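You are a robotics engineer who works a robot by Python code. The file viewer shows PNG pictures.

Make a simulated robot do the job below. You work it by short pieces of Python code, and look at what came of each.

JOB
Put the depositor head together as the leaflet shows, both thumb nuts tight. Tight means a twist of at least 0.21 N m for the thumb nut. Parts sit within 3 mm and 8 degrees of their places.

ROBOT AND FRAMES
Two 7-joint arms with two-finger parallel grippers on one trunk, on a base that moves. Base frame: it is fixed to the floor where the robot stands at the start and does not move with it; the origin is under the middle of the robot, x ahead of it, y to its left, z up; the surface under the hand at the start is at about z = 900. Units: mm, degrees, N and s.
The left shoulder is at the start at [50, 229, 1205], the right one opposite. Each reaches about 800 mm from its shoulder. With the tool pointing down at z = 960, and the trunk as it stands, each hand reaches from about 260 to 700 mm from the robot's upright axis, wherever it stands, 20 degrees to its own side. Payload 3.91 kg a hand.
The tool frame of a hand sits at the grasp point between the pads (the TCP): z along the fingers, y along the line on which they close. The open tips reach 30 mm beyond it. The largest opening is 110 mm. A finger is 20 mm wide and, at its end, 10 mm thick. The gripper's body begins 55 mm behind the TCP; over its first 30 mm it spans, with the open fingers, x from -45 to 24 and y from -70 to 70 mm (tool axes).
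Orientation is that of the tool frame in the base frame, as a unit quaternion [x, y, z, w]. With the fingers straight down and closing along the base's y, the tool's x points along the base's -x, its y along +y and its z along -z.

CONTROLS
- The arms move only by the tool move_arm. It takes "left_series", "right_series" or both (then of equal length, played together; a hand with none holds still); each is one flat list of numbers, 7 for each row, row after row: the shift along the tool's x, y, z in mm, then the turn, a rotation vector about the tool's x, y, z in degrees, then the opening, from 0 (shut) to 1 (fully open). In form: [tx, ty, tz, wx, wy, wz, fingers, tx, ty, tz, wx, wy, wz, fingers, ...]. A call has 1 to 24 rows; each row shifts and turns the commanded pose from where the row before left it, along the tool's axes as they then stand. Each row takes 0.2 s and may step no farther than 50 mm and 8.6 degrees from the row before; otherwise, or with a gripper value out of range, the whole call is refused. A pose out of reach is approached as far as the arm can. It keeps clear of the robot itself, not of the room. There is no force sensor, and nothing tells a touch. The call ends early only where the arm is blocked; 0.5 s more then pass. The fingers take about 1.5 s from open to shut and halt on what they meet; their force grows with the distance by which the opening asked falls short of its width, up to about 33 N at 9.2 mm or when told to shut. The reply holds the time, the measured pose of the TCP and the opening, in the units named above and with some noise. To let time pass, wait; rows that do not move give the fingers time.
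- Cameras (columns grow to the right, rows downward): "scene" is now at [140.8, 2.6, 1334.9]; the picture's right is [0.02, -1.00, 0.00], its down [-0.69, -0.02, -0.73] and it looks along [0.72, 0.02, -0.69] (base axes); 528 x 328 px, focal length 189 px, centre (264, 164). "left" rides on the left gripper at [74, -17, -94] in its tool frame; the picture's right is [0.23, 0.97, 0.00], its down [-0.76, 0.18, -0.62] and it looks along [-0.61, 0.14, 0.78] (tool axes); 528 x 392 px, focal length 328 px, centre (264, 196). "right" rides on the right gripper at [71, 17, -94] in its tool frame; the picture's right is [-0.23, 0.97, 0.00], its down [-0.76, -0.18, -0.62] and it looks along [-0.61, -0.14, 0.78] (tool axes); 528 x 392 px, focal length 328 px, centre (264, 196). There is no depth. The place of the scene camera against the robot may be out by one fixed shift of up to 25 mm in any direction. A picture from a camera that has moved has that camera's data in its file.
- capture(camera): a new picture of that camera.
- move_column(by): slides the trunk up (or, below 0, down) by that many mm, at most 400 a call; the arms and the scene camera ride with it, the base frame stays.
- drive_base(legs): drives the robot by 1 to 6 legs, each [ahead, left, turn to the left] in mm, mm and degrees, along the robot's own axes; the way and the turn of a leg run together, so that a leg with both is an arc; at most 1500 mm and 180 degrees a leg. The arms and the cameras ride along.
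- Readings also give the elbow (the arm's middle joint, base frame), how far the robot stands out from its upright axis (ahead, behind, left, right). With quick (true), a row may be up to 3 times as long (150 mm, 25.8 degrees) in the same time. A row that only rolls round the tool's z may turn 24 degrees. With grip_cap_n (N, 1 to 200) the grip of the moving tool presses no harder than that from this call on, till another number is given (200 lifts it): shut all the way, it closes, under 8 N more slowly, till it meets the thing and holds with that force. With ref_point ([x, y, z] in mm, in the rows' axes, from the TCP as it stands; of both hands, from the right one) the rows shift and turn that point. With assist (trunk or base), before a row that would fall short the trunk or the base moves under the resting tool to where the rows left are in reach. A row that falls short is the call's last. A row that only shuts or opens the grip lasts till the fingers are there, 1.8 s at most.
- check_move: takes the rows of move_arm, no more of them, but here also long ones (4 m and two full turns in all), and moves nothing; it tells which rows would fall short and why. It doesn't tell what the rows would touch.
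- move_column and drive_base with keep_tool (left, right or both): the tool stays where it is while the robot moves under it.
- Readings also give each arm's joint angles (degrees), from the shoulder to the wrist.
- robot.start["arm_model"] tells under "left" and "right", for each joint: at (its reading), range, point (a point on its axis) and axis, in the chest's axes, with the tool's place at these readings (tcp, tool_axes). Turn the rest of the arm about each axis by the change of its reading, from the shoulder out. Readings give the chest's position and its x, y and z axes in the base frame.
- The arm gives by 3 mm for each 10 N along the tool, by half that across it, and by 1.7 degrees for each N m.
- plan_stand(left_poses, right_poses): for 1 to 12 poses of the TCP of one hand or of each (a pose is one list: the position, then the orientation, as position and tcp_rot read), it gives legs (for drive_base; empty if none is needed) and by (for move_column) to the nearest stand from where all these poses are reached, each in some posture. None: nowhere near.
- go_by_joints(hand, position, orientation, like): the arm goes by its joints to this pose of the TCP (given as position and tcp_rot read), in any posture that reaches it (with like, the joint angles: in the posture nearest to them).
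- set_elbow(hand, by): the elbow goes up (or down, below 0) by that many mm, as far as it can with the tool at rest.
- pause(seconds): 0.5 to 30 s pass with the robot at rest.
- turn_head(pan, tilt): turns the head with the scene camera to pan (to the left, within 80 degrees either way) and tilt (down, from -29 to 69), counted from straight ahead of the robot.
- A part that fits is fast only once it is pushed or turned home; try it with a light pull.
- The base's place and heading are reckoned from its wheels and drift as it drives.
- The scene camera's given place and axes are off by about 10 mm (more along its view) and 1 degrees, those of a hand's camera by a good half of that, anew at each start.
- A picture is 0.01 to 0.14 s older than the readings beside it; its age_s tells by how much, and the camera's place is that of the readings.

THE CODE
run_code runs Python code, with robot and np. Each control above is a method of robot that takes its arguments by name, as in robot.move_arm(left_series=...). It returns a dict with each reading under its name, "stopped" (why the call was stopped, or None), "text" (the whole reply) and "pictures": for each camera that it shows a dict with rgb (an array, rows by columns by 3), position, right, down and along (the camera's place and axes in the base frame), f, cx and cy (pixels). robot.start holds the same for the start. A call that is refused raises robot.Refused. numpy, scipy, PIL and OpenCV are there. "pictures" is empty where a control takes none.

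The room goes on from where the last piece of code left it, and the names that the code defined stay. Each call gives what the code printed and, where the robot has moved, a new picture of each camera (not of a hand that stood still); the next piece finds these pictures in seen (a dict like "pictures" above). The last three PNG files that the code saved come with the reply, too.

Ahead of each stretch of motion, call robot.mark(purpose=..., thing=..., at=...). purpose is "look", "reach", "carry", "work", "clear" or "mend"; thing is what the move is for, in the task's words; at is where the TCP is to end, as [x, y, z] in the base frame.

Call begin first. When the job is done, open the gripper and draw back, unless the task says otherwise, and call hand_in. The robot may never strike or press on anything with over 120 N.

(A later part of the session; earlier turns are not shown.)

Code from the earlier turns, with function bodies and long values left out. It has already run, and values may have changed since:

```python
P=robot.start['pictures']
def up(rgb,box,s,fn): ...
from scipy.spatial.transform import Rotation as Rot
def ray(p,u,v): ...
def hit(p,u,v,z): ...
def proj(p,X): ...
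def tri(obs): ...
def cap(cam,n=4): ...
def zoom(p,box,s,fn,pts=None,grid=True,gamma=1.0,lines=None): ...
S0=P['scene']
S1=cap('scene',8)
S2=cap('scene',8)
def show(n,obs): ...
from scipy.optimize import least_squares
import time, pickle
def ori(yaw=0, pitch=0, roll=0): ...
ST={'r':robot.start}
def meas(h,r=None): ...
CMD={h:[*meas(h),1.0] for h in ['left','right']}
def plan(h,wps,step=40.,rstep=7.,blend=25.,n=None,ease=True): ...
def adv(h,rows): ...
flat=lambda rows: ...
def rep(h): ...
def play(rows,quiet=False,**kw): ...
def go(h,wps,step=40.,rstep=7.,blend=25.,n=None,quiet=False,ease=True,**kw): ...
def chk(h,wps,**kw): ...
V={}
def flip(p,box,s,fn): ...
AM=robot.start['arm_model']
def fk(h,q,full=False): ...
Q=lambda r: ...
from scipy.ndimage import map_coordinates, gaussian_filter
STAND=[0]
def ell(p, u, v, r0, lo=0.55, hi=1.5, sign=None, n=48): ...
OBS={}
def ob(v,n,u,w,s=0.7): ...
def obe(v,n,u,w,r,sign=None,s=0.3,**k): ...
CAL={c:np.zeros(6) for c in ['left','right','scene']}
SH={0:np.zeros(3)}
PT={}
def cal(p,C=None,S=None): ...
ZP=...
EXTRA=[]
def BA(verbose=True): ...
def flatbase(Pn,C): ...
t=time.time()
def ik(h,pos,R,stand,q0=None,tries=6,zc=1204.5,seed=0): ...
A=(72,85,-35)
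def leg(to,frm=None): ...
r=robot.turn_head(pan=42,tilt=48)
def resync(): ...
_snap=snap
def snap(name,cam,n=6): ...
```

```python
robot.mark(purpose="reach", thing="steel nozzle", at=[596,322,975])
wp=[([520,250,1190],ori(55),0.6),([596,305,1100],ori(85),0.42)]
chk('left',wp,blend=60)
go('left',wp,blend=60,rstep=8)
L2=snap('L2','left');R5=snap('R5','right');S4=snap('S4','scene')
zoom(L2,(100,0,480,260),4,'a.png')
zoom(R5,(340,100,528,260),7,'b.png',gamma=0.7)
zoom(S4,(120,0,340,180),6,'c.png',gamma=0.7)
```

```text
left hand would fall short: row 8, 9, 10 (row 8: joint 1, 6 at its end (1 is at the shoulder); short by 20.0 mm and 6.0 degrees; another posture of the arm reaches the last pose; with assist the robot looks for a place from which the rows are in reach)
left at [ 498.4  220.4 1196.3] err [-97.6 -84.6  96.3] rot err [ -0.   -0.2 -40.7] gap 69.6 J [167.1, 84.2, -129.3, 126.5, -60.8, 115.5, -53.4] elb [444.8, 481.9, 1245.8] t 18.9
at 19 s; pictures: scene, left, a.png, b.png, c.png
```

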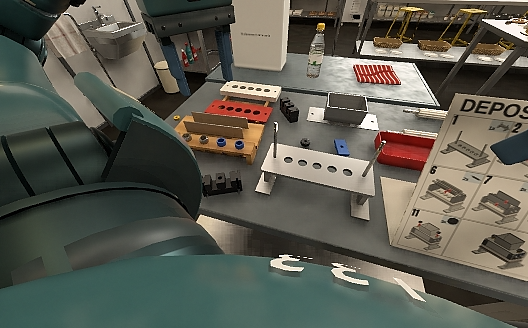

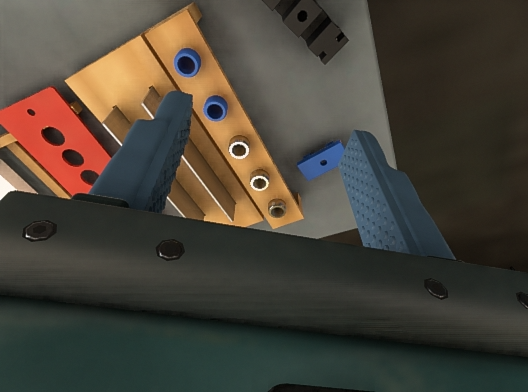

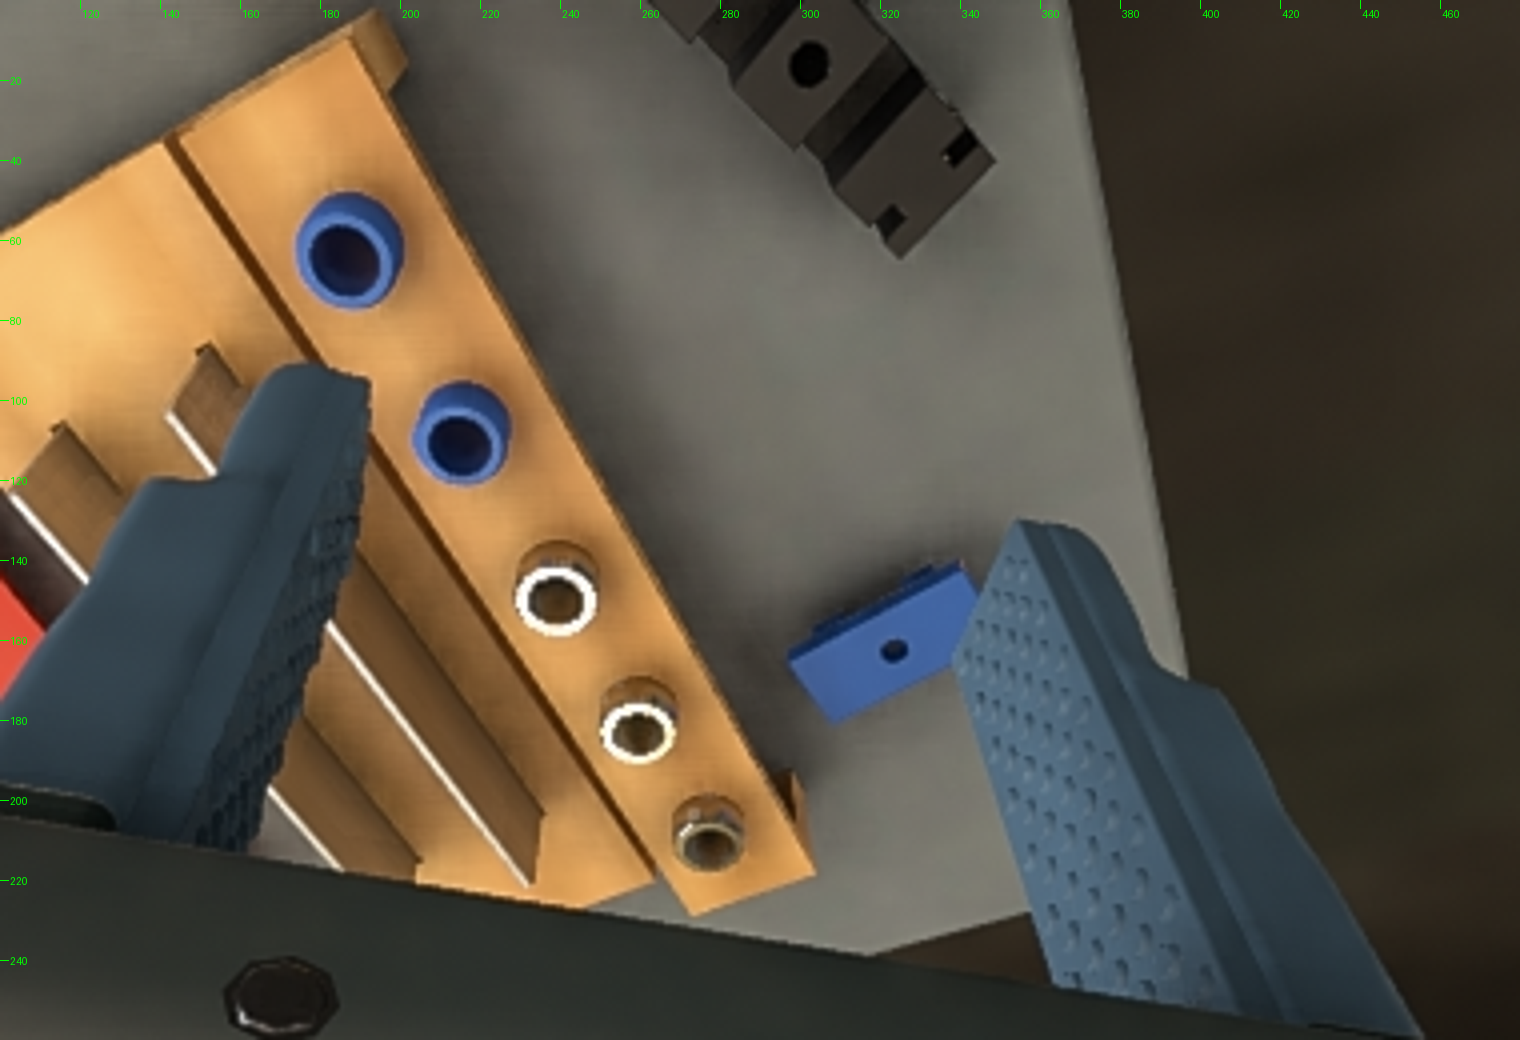

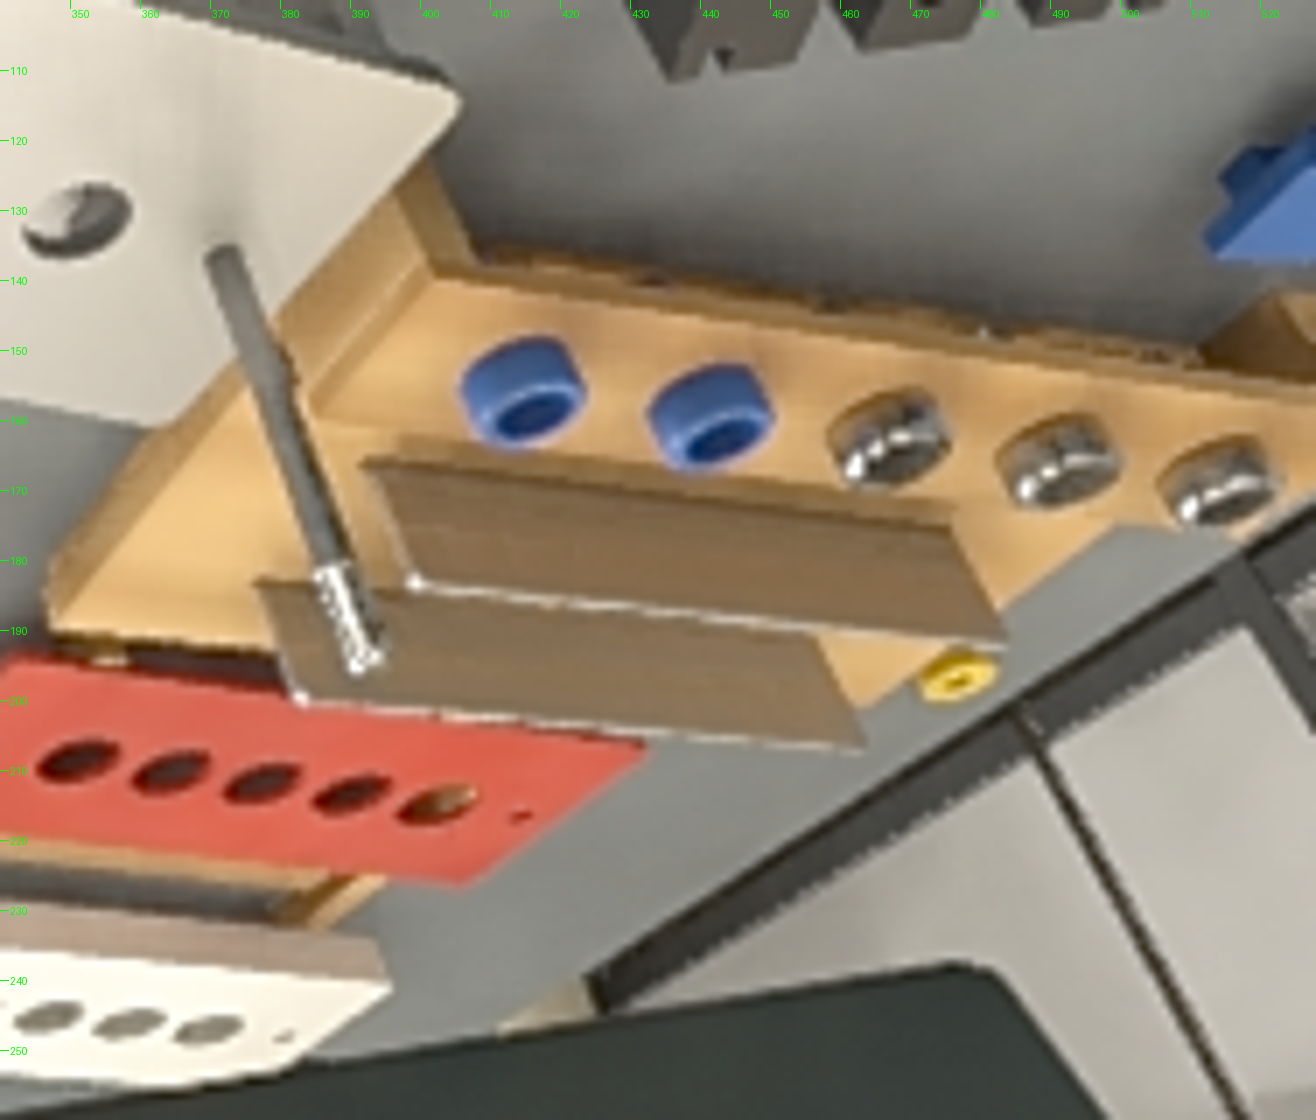

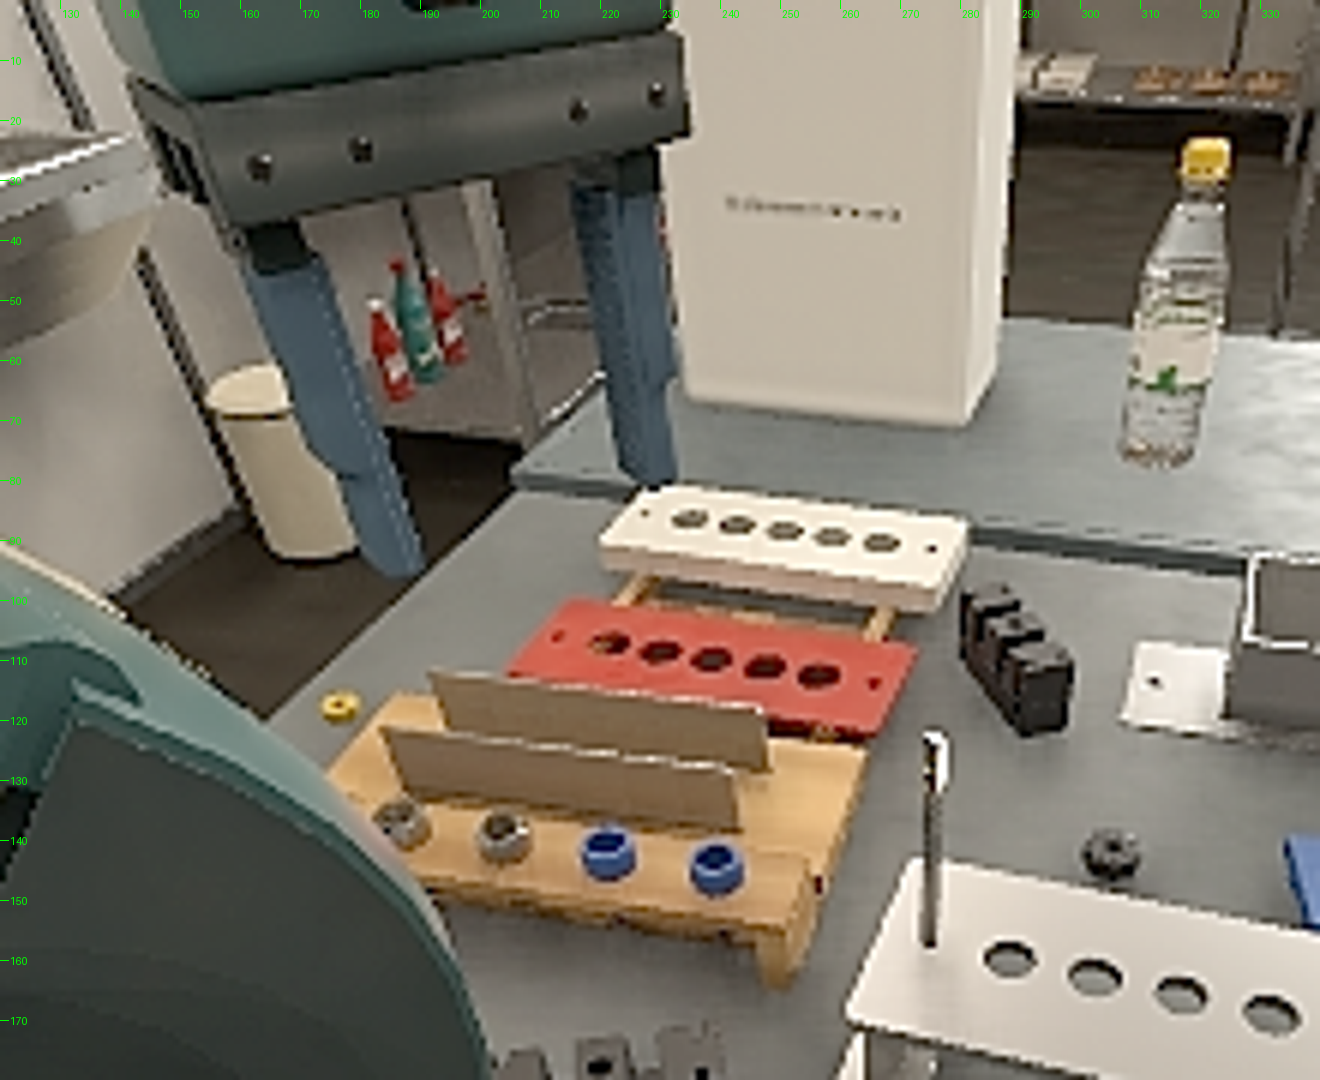

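```python
print(ST['r']['text'])
resync(); CMD['left'][2]=ST['r']['left_finger_gap']/110
class Short(Exception): pass
def play(rows,quiet=False,check=True,**kw):
    n=max(len(v) for v in rows.values())
    for h in rows:
        while len(rows[h])<n: rows[h].append([0,0,0,0,0,0,rows[h][-1][6]])
    k=int(np.ceil(n/24)); m=int(np.ceil(n/k))
    for i in range(0,n,m):
        a={h+'_series':flat(v[i:i+m]) for h,v in rows.items()}
        if check:
            t=robot.check_move(**a)['text']
            if 'every row is in reach' not in t: raise Short(t)
        r=robot.move_arm(**a,**kw)
        ST['r']=r
        for h,v in rows.items(): adv(h,v[i:i+m])
        far=max(np.linalg.norm(meas(h)[0]-CMD[h][0]) for h in rows)
        if r['stopped'] or far>15:
            print('STOPPED',r['stopped'],far); print(r['text'])
            for h in rows: CMD[h][:2]=meas(h)
            raise Short('stopped')
    if not quiet:
        for h in rows: rep(h)
    return r
chk('left',[([596,305,1100],ori(85),0.42)])
chk('left',[([560,235,1130],ori(65),0.5),([596,305,1090],ori(85),0.42)])
chk('left',[([596,305,1100],ori(85),0.42),([596,322,975],ori(85),0.42)])
chk('left',[([596,305,1100],ori(85),0.42),([602,424,975],ori(85),0.42)])
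```

```text
time: 18.9
left_position: [498.4, 220.4, 1196.3]
left_tcp_rot: [-0.377, 0.926, -0.001, 0.001]
left_finger_gap: 69.6
left_joint angles: [167.1, 84.2, -129.3, 126.5, -60.8, 115.5, -53.4]
left_elbow: [444.8, 481.9, 1245.8]
left hand out of reach, approached as far as the arm can: row 7 (row 7: joint 1, 6 at its end (1 is at the shoulder); short by 22.0 mm and 6.0 degrees)
right_position: [326.0, -115.5, 1220.2]
right_tcp_rot: [-0.179, 0.972, 0.031, 0.152]
right_finger_gap: 0.0
right_joint angles: [122.4, 29.6, -83.1, 117.2, -64.3, 81.6, -145.1]
right_elbow: [89.7, -371.3, 1358.1]
left joints allow a turn about the tool's z of: [110.0, -220.0]
trunk travel left (down, up): [-426.0, 77.0]
robot x, y, heading: [72.2, 90.5, -35.9]
stands out: [375.0, 295.0, 601.0, 424.0]
chest position: [73.3, 90.8, 1204.8]
chest axes: [[0.811, -0.585, 0.0], [0.585, 0.811, 0.0002], [-0.0001, -0.0002, 1.0]]
head pan, tilt: [42.0, 47.9]
left hand would fall short: row 1, 2, 3, 4 (row 1: joint 1, 6 at its end (1 is at the shoulder); short by 7.0 mm and 2.0 degrees; another posture of the arm reaches the last pose; with assist the robot looks for a place from which the rows are in reach)
every row is in reach
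left hand would fall short: row 1, 2, 3, 4 (row 1: joint 1, 6 at its end (1 is at the shoulder); short by 8.0 mm and 2.0 degrees; another posture of the arm reaches the last pose; with assist the robot looks for a place from which the rows are in reach)
left hand would fall short: row 1, 2, 3, 4 (row 1: joint 1, 6 at its end (1 is at the shoulder); short by 8.0 mm and 2.0 degrees; another posture of the arm reaches the last pose; with assist the robot looks for a place from which the rows are in reach)
at 19 s; pictures: scene
```

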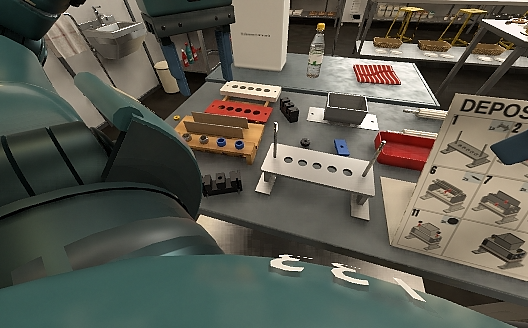

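```python
go('left',[([560,235,1130],ori(65),0.5),([596,305,1090],ori(85),0.42)])
L3=snap('L3','left');R5=snap('R5','right');S4=snap('S4','scene')
zoom(L3,(100,0,480,260),4,'a.png')
zoom(S4,(100,0,340,180),5,'c.png',gamma=0.7)
zoom(V['L2'],(0,0,200,220),5,'b.png')
```

```text
left at [ 595.8  307.6 1087.6] err [-0.2  2.6 -2.4] rot err [-0.1  0.1  0.2] gap 46.4 J [133.5, 101.9, -113.1, 115.1, -89.0, 111.4, -43.7] elb [401.1, 510.7, 1169.2] t 21.3
at 21 s; pictures: scene, left, a.png, c.png, b.png
```

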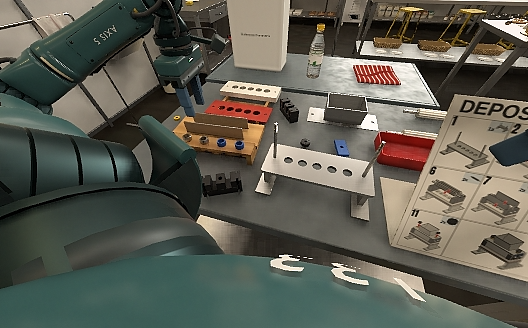

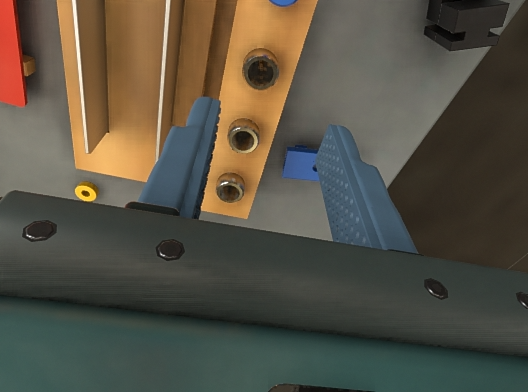

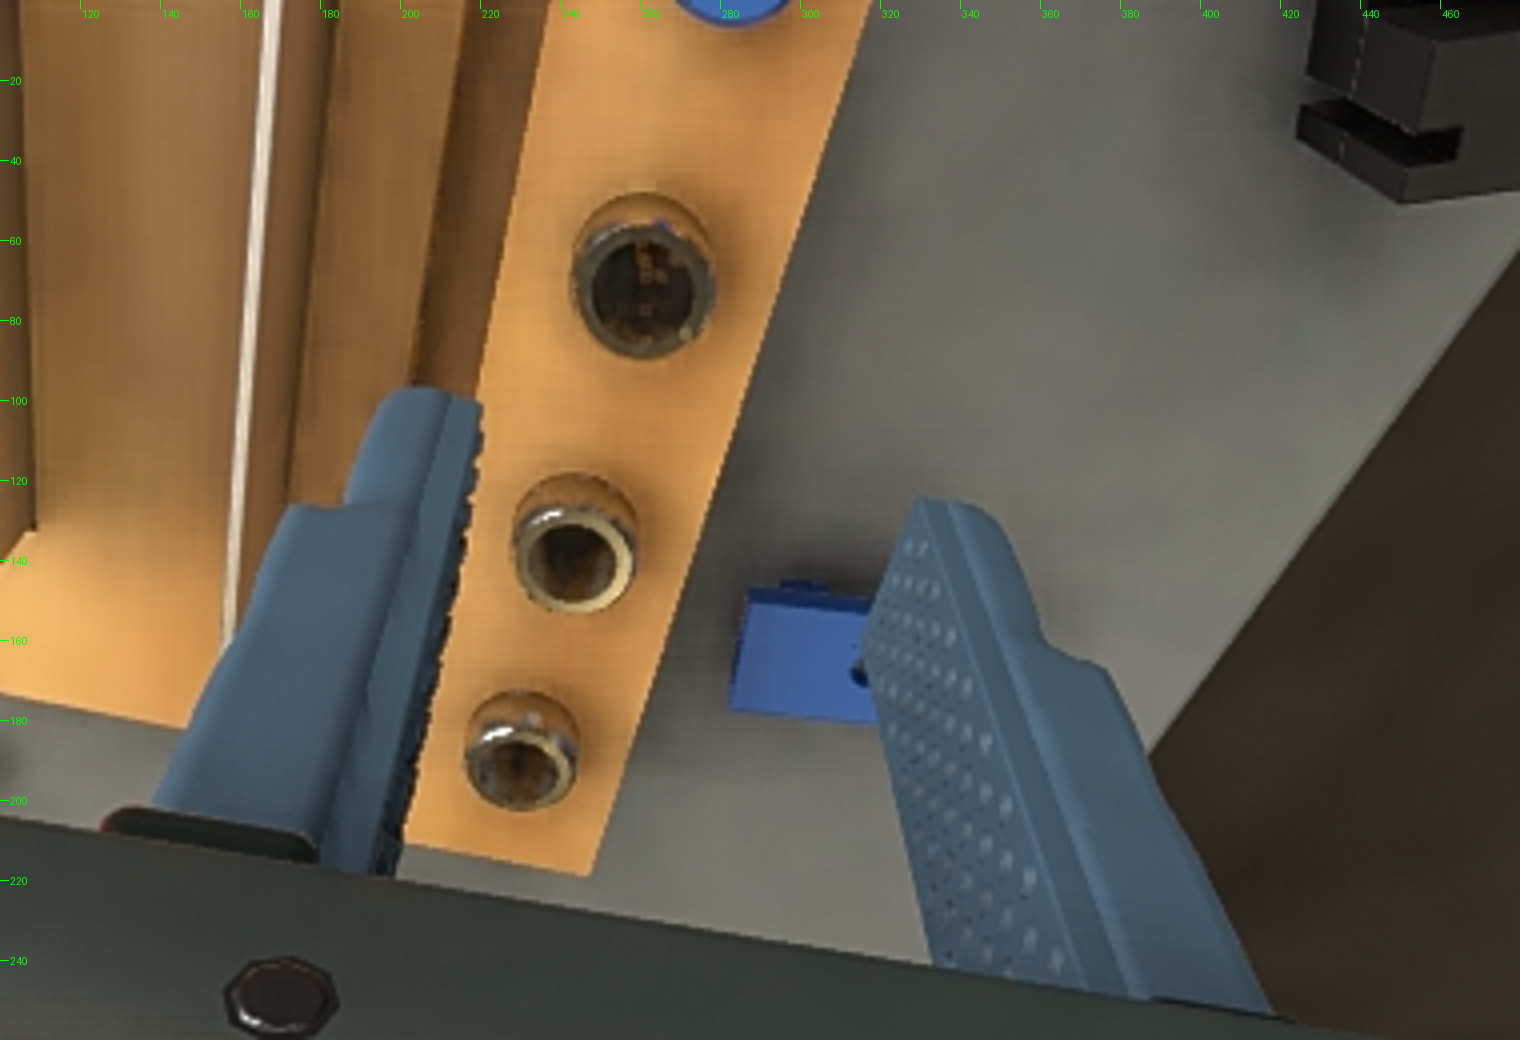

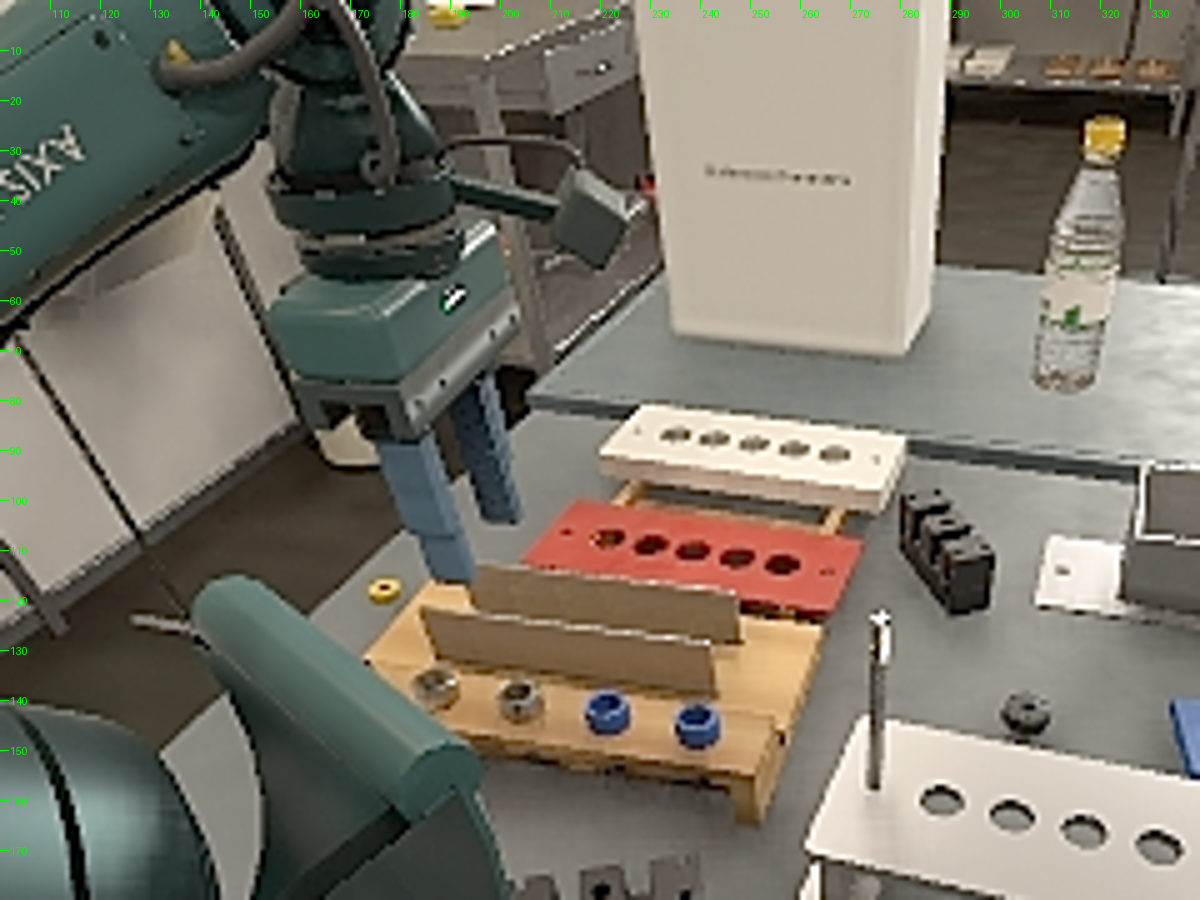

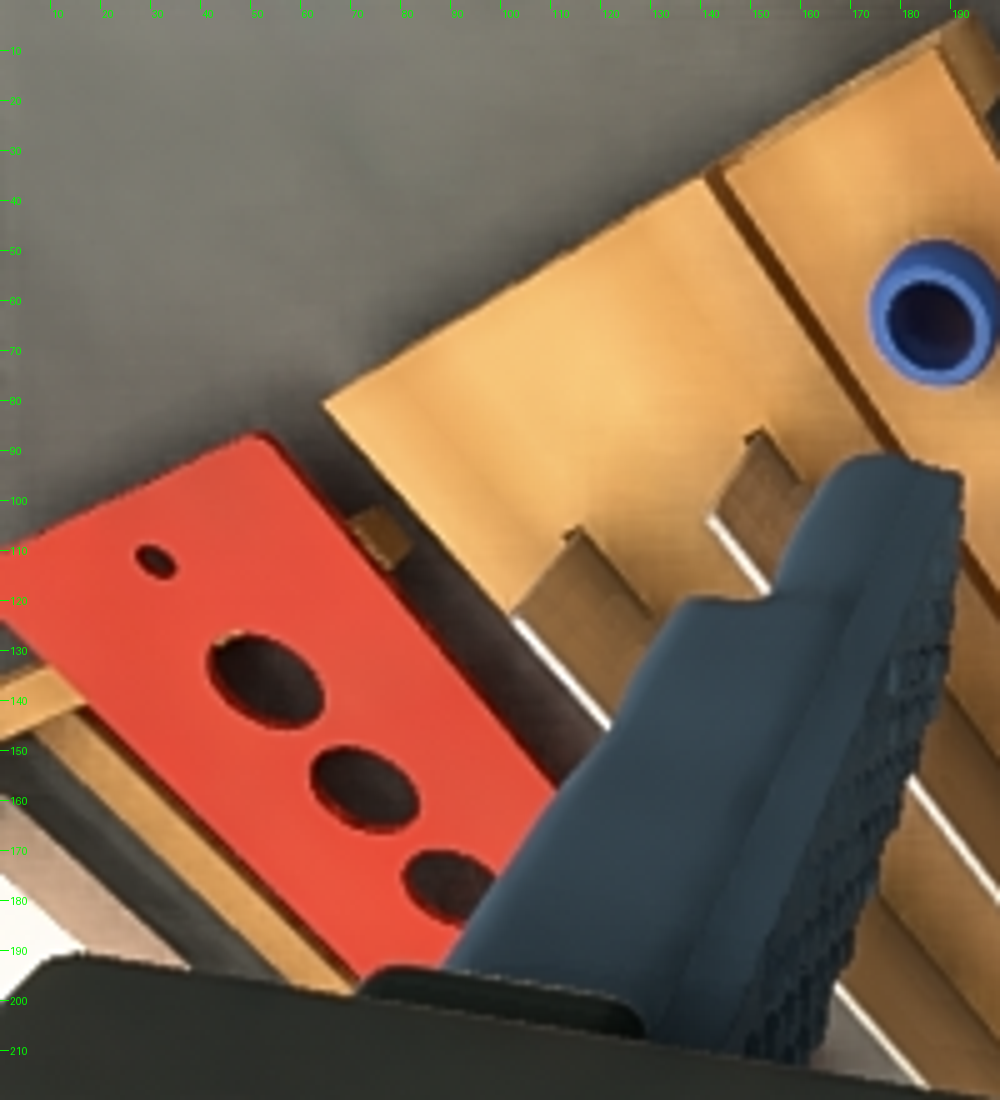

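```python
MN={}
def camR(p):
    R=np.array([p['right'],p['down'],p['along']]).T; return Rot.from_matrix(R)
V['L0']['meas']=meas('left',robot.start); V['R0']['meas']=meas('right',robot.start)
for h in ['left','right']:
    L=[p for p in V.values() if p['cam']==h and 'meas' in p]
    t=np.array([p['meas'][1].inv().apply(p['position']-p['meas'][0]) for p in L]); rr=Rot.concatenate([p['meas'][1].inv()*camR(p) for p in L])
    MN[h]=(t.mean(0),rr.mean())
    with np.printoptions(precision=2): print(h,t,(rr*rr.mean().inv()).as_rotvec(degrees=True))
def tcp(p):
    if isinstance(p,str): p=V[p]
    t,r=MN[p['cam']]; R=camR(p)*r.inv(); return p['position']-R.apply(t),R
def toolcam(h,C=None):
    t,r=MN[h]; R=r.as_matrix()
    return cal(dict(cam=h,position=t,right=R[:,0],down=R[:,1],along=R[:,2],f=328.1,cx=264.,cy=196.,stand=0),C,{0:np.zeros(3)})
for v,g,a,b,c in [('L0',109.8,(395.7,139),(378,174),(142.3,84.5)),('L2',69.6,(354.3,130),(338,165),(192.5,94.8)),('L3',46.4,(330.5,124.3),(315.5,160),(220.3,100.8))]:
    q=toolcam('left'); print(v,[hit(q,*x,30) for x in (a,b,c)])
q=toolcam('right'); print([hit(q,*x,30) for x in [(375.3,118.8),(376.5,156)]])
def find(v,n): return proj(cal(v),PT[n])
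for v in ['L1','R4','S3']:
    for k in range(1,6):
        if v=='L1' and k==2: continue
        u,w=find(v,'h%d'%k); print(u,w)
zoom(V['L1'],(0,0,528,260),3,'a.png'); zoom(V['R4'],(170,0,528,260),4,'b.png');zoom(V['R0'],(60,140,200,300),6,'c.png')
```

```text
left [[ 74.34 -17.25 -95.15]
 [ 74.7  -17.79 -94.42]
 [ 74.43 -18.19 -94.43]
 [ 74.19 -16.8  -94.41]] [[ 0.02  0.01  0.11]
 [ 0.06  0.04 -0.  ]
 [-0.04  0.05  0.02]
 [-0.05 -0.1  -0.12]]
right [[ 70.88  17.34 -92.44]
 [ 71.5   17.85 -93.28]
 [ 71.35  17.66 -93.44]] [[-0.01  0.05  0.08]
 [ 0.07 -0.07 -0.05]
 [-0.06  0.02 -0.03]]
L0 [array([11.5, 54.9, 30. ]), array([-7.6, 55.8, 30. ]), array([ 10.4, -52.9,  30. ])]
L2 [array([11.3, 35.5, 30. ]), array([-7.2, 35.5, 30. ]), array([ 10.8, -33.5,  30. ])]
L3 [array([11.5, 24.6, 30. ]), array([-7.1, 24.4, 30. ]), array([ 10.9, -22.3,  30. ])]
[array([ 8.3, 56. , 30. ]), array([-11. ,  56.2,  30. ])]
87.6080029928433 68.228624468662
153.33680129545047 94.14919468563915
183.8342735411634 106.17891414593413
212.90145865147034 117.64612811265658
257.78547300676206 109.13838252679496
283.2616006446226 114.82595644742993
307.40608252067756 120.21734929754722
330.31983525534827 125.33569500948013
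352.0944837321926 130.20091238732613
349.6703412108411 174.91227641833234
334.048907845743 171.65587992079637
318.91958059273384 168.50147529042434
304.25991475953384 165.44403963117708
290.04838449550033 162.4793584960141
at 21 s; pictures: a.png, b.png, c.png
```

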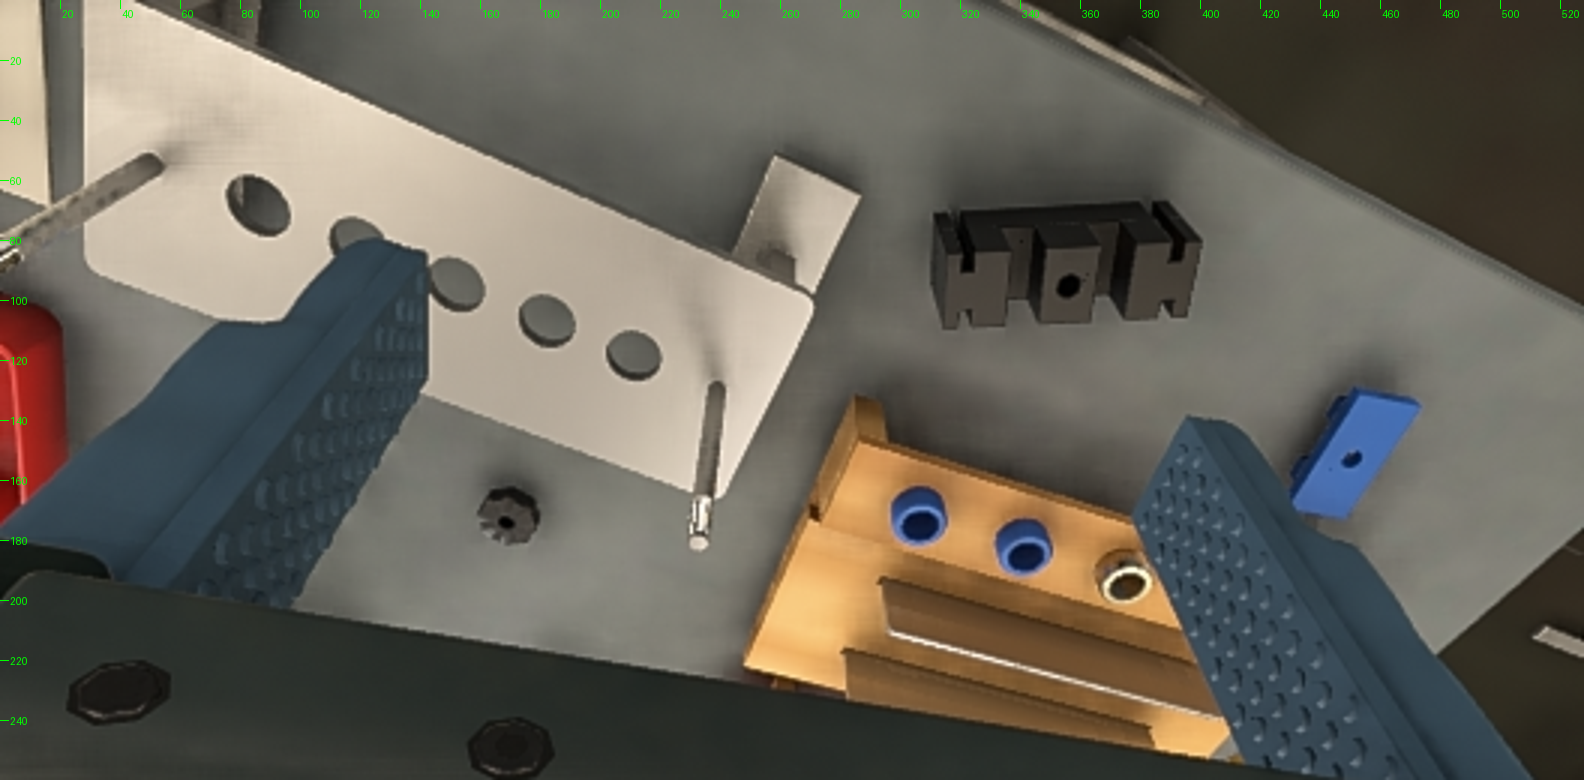

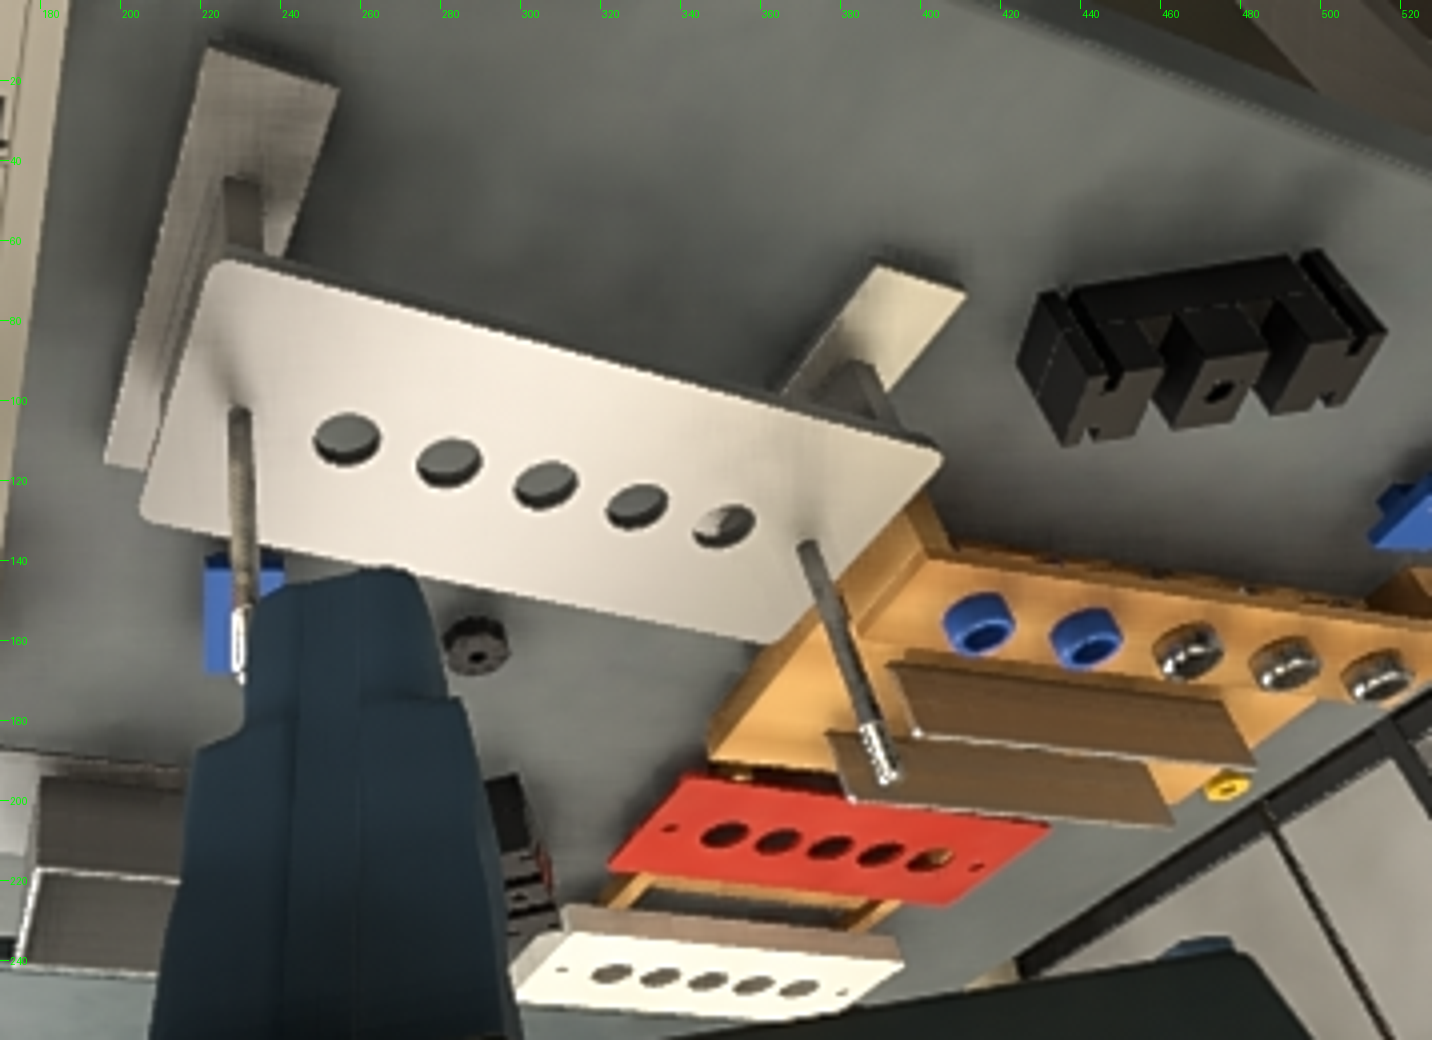

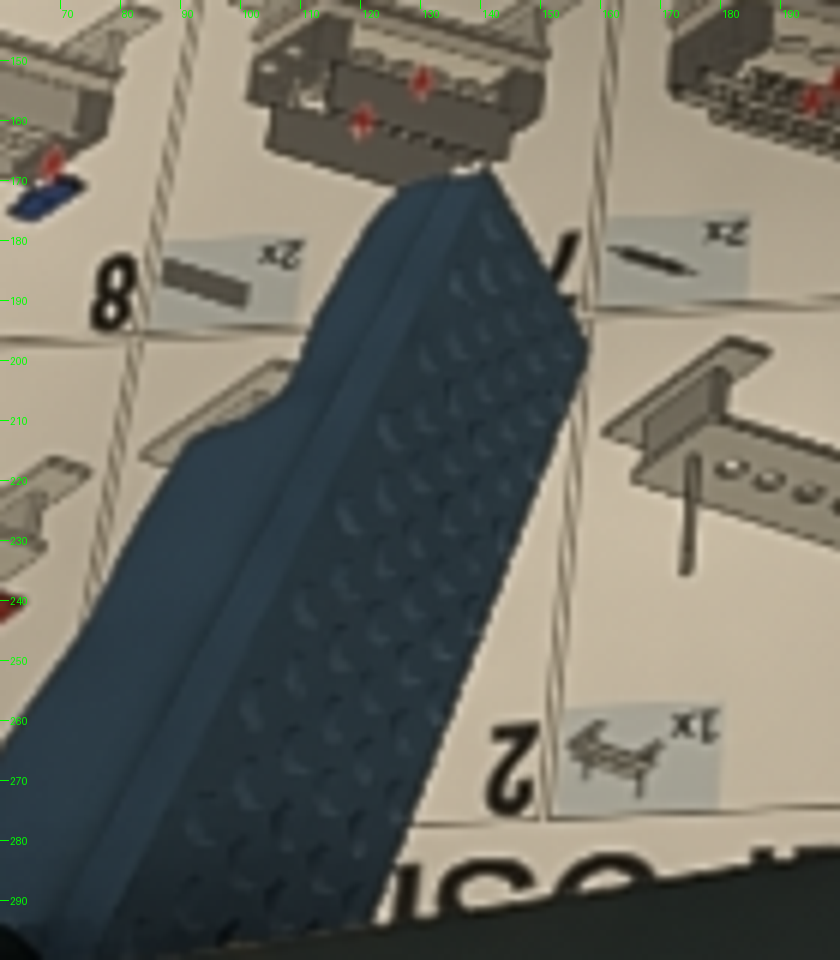

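```python
with np.printoptions(precision=4):
    for i in range(5):
        r=robot.capture(camera='left'); p=r['pictures']['left']; print(p['position'],p['along'],p['age_s'])
print(r['text'],r.keys())
FING={'left':[(109.8,(395.7,139),(378,174),(142.3,84.5)),(69.6,(354.3,130),(338,165),(192.5,94.8)),(46.4,(330.5,124.3),(315.5,160),(220.3,100.8))]}
def fing(Pn,C):
    out=[]
    q=toolcam('left',C)
    for g,a,b,c in FING['left']:
        A_,B_,C_=[hit(q,*x,30) for x in (a,b,c)]
        out+=[(A_[0]+B_[0])/2/0.5,(A_[1]+C_[1])/2/0.3,(A_[0]-C_[0])/0.5,(A_[1]-C_[1]-g)/0.8]
    q=toolcam('right',C)
    A_,B_,C_,D_=[hit(q,*x,30) for x in [(375.3,118.8),(376.5,156),(141.3,168.3),(157.8,198.7)]]
    out+=[(A_[0]+B_[0])/2/0.5,(C_[0]+D_[0])/2/0.5,(A_[1]+C_[1])/2/0.3,(B_[1]+D_[1])/2/0.3,(A_[1]-C_[1]-109.8)/0.8,(B_[1]-D_[1]-109.8)/0.8]
    return out
EXTRA.append(fing)
for v,L,r in [('L1',{1:(86,68.5),3:(152,94.7),4:(182.3,107),5:(211.3,118.4)},9),('R4',{1:(256.7,109.7),2:(282.3,115.6),3:(306.5,121.2),4:(329.2,126.5),5:(350.9,131.6)},6.8)]:
    for k,(u,w) in L.items(): obe(v,'h%d'%k,u,w,r,sign=1)
for v,n,u,w,r in [('L0','n1',306.6,176.5,4.8),('L0','n2',341.7,186.7,4.8),('L0','n3',375.3,196.3,4.8),('L1','n1',306.3,174.4,4.8),('L1','n2',341.5,184.5,4.8),('L1','n3',375.3,194.2,4.8),('L2','n1',186.3,64.8,8.8),('L2','n2',215,111.6,7.8),('L2','n3',239,150.2,6.5),('L2','n4',259.6,182.9,6),('L3','n3',261,73.5,13),('L3','n4',243.6,140.2,10),('L2','eb1',302.3,16,5.3),('L1','eb1',356.2,95.2,4),('L0','eb1',356.3,97.5,4),('L2','cap1',323.5,162.6,3.2),('L1','cap1',450.6,152.7,3),('L0','cap1',450.2,154.8,3),('L3','yel1',85.8,193,3.3),('L2','gR',31.2,112.3,3.6)]:
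    obe(v,n,u,w,r,sign=1,lo=0.7,hi=1.3)
for v,n,u,w in [('L1','nut1',168.9,174),('R4','nut1',289.3,163.8),('L1','sLtop',232.9,180.8),('R4','sLtop',391.5,193.8),('L1','fLl',287,65.4),('R4','fLl',411.8,74),('L1','fLr',258.6,51.8),('R4','fLr',389.5,66.5),('R4','fRl',254.8,22.8),('R4','fRr',221.8,12.5),
  ('R4','eb1',474.7,97.7),('R4','n1',415.2,158.7),('R4','n2',442.1,162),('R4','yel1',476.8,197),('R4','gask',377.3,211.8),('R4','white',346.8,245.2),('R4','gR',337.5,207),('R3','gR',336,209),('L2','n5',277.2,212.3),('L3','n5',230,192.5),('R4','n5',514.5,171),
  ('L2','rkA',187.3,9.3),('L0','rkA',286.3,149),('L1','rkA',286,146.8),('L2','rkB',303.7,218.5),('L3','rkB',247.8,219),('L2','rkC',64.3,80.5),('L0','rkC',248,223),('L1','rkC',248,221.3),
  ('L2','sp1R',141.8,103.3),('L0','sp1R',296.3,212),('L1','sp1R',296,210),('R4','sp1R',399.3,183.3),('L2','sp1L',232.5,221),('R4','sp1L',483.5,192),('L2','sp2R',103,123.5),('R4','sp2R',383,199.6),('R4','sp2L',463,206.5),('L3','sp2L',86.8,153)]: ob(v,n,u,w)
BA()
```

```text
[ 606.5  232.4 1182.1] [-0.0936  0.6159 -0.7823] 0.033
[ 606.5  232.4 1182.1] [-0.0936  0.6159 -0.7823] 0.033
[ 606.5  232.4 1182.1] [-0.0936  0.6159 -0.7823] 0.033
[ 606.5  232.4 1182.1] [-0.0936  0.6159 -0.7823] 0.033
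[ 606.5  232.4 1182.1] [-0.0936  0.6159 -0.7823] 0.033
taken dict_keys(['stopped', 'text', 'taken', 'pictures'])
L1 h1 [86.14, 68.63] [12.14, 8.49] 0.01
L1 h3 [151.85, 94.89] [10.58, 8.32] 0.09
L1 h4 [182.35, 107.08] [9.98, 8.3] 0.09
L1 h5 [211.31, 118.59] [9.42, 8.13] 0.09
R4 h1 [256.82, 109.97] [8.36, 6.53] 0.08
R4 h2 [282.34, 115.85] [8.29, 6.06] 0.02
R4 h3 [306.47, 121.42] [8.11, 5.69] 0.09
R4 h4 [329.37, 126.7] [7.94, 5.34] 0.05
R4 h5 [351.09, 131.72] [8.0, 4.96] 0.1
L0 n1 [307.01, 177.16] [6.11, 4.91] 0.08
L0 n2 [342.17, 187.47] [6.11, 4.57] 0.01
L0 n3 [375.61, 197.2] [6.09, 4.12] 0.09
L1 n1 [306.84, 175.32] [-6.18, 4.92] 0.02
L1 n2 [342.1, 185.71] [6.1, 4.62] 0.07
L1 n3 [375.72, 195.52] [6.09, 4.2] 0.06
L2 n1 [186.24, 65.23] [9.49, 8.17] 0.08
L2 n2 [214.97, 111.55] [8.09, 7.23] 0.01
L2 n3 [239.01, 150.25] [7.06, 5.93] 0.1
L2 n4 [259.63, 183.57] [6.54, 5.19] 0.11
L3 n3 [260.16, 75.16] [15.04, 13.05] 0.26
L3 n4 [243.18, 140.91] [11.11, 9.71] 0.09
L2 eb1 [302.33, 16.2] [5.82, 4.85] 0.08
L1 eb1 [356.27, 95.43] [4.27, 3.47] 0.09
L0 eb1 [356.26, 97.69] [4.2, 3.52] 0.09
L2 cap1 [323.65, 162.76] [3.43, 2.75] 0.05
L1 cap1 [450.73, 153.32] [3.51, 2.27] 0.09
L0 cap1 [450.21, 155.06] [3.52, 2.2] 0.1
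L3 yel1 [85.74, 193.66] [4.43, 2.75] 0.08
L2 gR [31.21, 112.41] [4.48, 2.69] 0.07
left [-3.8   8.18  1.69 -0.71  0.36 -0.06] +- [0.32 0.41 0.6  0.11 0.09 0.08]
right [ -0.24  -3.07 -13.33   0.02   0.87   0.29] +- [0.35 0.46 0.63 0.12 0.08 0.07]
scene [-1.68  0.8   9.89  0.01 -0.41  0.74] +- [1.64 5.34 4.63 0.15 0.14 0.09]
shift [-13.74   4.32  -4.58] +- [1.19 1.3  6.98]
stand 1 [-1.28  1.32  0.41] +- [0.38 0.35 0.06]
rms 0.32154870680643 bad: []
cap1 [523.3 415.3 918.1] +- [1.1 1.5 2. ]
cap2 [638.2 -92.2 920.3] +- [5.4 1.1 4.9]
eb1 [464.6 235.2 945.5] +- [0.6 0.5 1. ]
fLl [461.7 150.1 906.6] +- [0.8 0.7 0.8]
fLr [453.8 111.5 906.6] +- [0.7 0.6 0.8]
fRl [416.4 -81.4 906.6] +- [0.8 0.5 0.8]
fRr [ 409.2 -120.4  906.5] +- [0.8 0.5 0.8]
gR [796.5 158.9 917. ] +- [2.  0.9 2.2]
gask [811.9 262.  919.5] +- [8.  4.8 5.1]
h1 [498.7 -70.8 962.7] +- [0.6 0.4 0.7]
h2 [505.6 -35.5 962.7] +- [0.5 0.4 0.7]
h3 [512.5  -0.3 962.7] +- [0.5 0.4 0.7]
h4 [519.4  35.  962.7] +- [0.5 0.4 0.7]
h5 [526.3  70.2 962.7] +- [0.6 0.4 0.7]
hopC2 [795.4   2.6 899.7] +- [2.2 1.4 1.9]
hopR [ 808.1 -232.5  899.9] +- [2.6 1.3 2.2]
leafBL [ 358.8 -150.7  900.9] +- [0.9 0.7 1.6]
leafBR [ 286.3 -566.2  902. ] +- [1.3 2.2 3.4]
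leafTL [ 510.  -178.9 1160. ] +- [4.5 1.1 2.1]
leafTR [ 429.1 -587.6 1163.2] +- [6.2 6.8 3.9]
n1 [583.9 210.3 956.7] +- [0.8 0.6 1.3]
n2 [589.7 265.2 956.4] +- [0.9 0.7 1.5]
n3 [595. 320. 957.] +- [0.6 0.6 1.1]
n4 [600.3 373.2 958. ] +- [0.6 1.  1.7]
n5 [605.9 428.  956.2] +- [0.9 1.3 1.5]
nut1 [658.7  16.1 915.4] +- [1.4 0.8 1.6]
rkA [554.4 173.  943. ] +- [1.3 0.7 3. ]
rkB [584.8 468.1 945.7] +- [1.  2.8 3.2]
rkC [730.  155.  914.6] +- [4.  0.9 5. ]
sLtop [ 533.2  105.3 1066.4] +- [0.6 0.5 0.7]
sRtop [ 491.9 -105.9 1066.4] +- [0.6 0.5 0.7]
sp1L [666.2 406.8 961.3] +- [2.6 3.  3.2]
sp1R [649.4 215.1 958.2] +- [1.7 1.  2.3]
sp2L [722.8 402.8 959.4] +- [1.9 2.4 3. ]
sp2R [703.2 209.5 959.1] +- [2.1 1.1 2.5]
white [953.2 237.8 936. ] +- [11.3  5.2  5.7]
yel1 [759.6 492.8 907.9] +- [1.6 1.9 2. ]
at 21 s; pictures: none, as the robot has not moved
```

```python
C0=np.array([512,-7,0.])
def odo(X,st=None):
    s=SH[STAND[0] if st is None else st]; return Rot.from_euler('z',-s[2],degrees=True).apply(np.asarray(X,float)-C0-[s[0],s[1],0])+C0
def wld(X,st=None):
    s=SH[STAND[0] if st is None else st]; return Rot.from_euler('z',s[2],degrees=True).apply(np.asarray(X,float)-C0)+C0+[s[0],s[1],0]
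def circ(c,r,z=None,n=40):
    t=np.linspace(0,2*np.pi,n+1); return np.c_[c[0]+r*np.cos(t),c[1]+r*np.sin(t),np.full(n+1,c[2] if z is None else z)]
q=cal('L3')
print(np.linalg.norm(hit(q,243,72,952)-hit(q,279,72,952)))
zoom(q,(210,30,310,170),8,'a.png',lines=[circ(PT['n3'],12.5),circ(PT['n3'],12.5,944),circ(PT['n4'],12.5,957),circ(PT['n4'],12.5,944)])
q=cal('L2')
zoom(q,(160,30,260,170),8,'b.png',lines=[circ(PT['n1'],12.5),circ(PT['n1'],12.5,944),circ(PT['n2'],12.5,957),circ(PT['n2'],12.5,944)])
q=cal('L1')
zoom(q,(130,70,260,200),8,'c.png',lines=[circ(PT['h4'],10.5),circ(PT['h5'],10.5),circ(PT['sLtop'],4),circ(PT['sLtop'],4,962.7)])
print(odo(PT['n3']),tcp('L3')[0],meas('left')[0],CMD['left'][0])
print(P['right']['position'],V['R0']['position'],P['left']['position'],V['L0']['position'],V['R4']['position'],V['R5']['position'])
```

```text
25.315149890532663
[598.6 318.1 957. ] [ 594.9  308.  1087.6] [ 595.8  307.6 1087.6] [ 596.  305. 1090.]
[ 259.  -104.7 1325.8] [ 259.  -104.7 1325.8] [ 327.6   90.2 1324.2] [ 327.6   90.2 1324.2] [ 229.6 -133.5 1287.2] [ 229.6 -133.5 1287.2]
at 21 s; pictures: a.png, b.png, c.png
```

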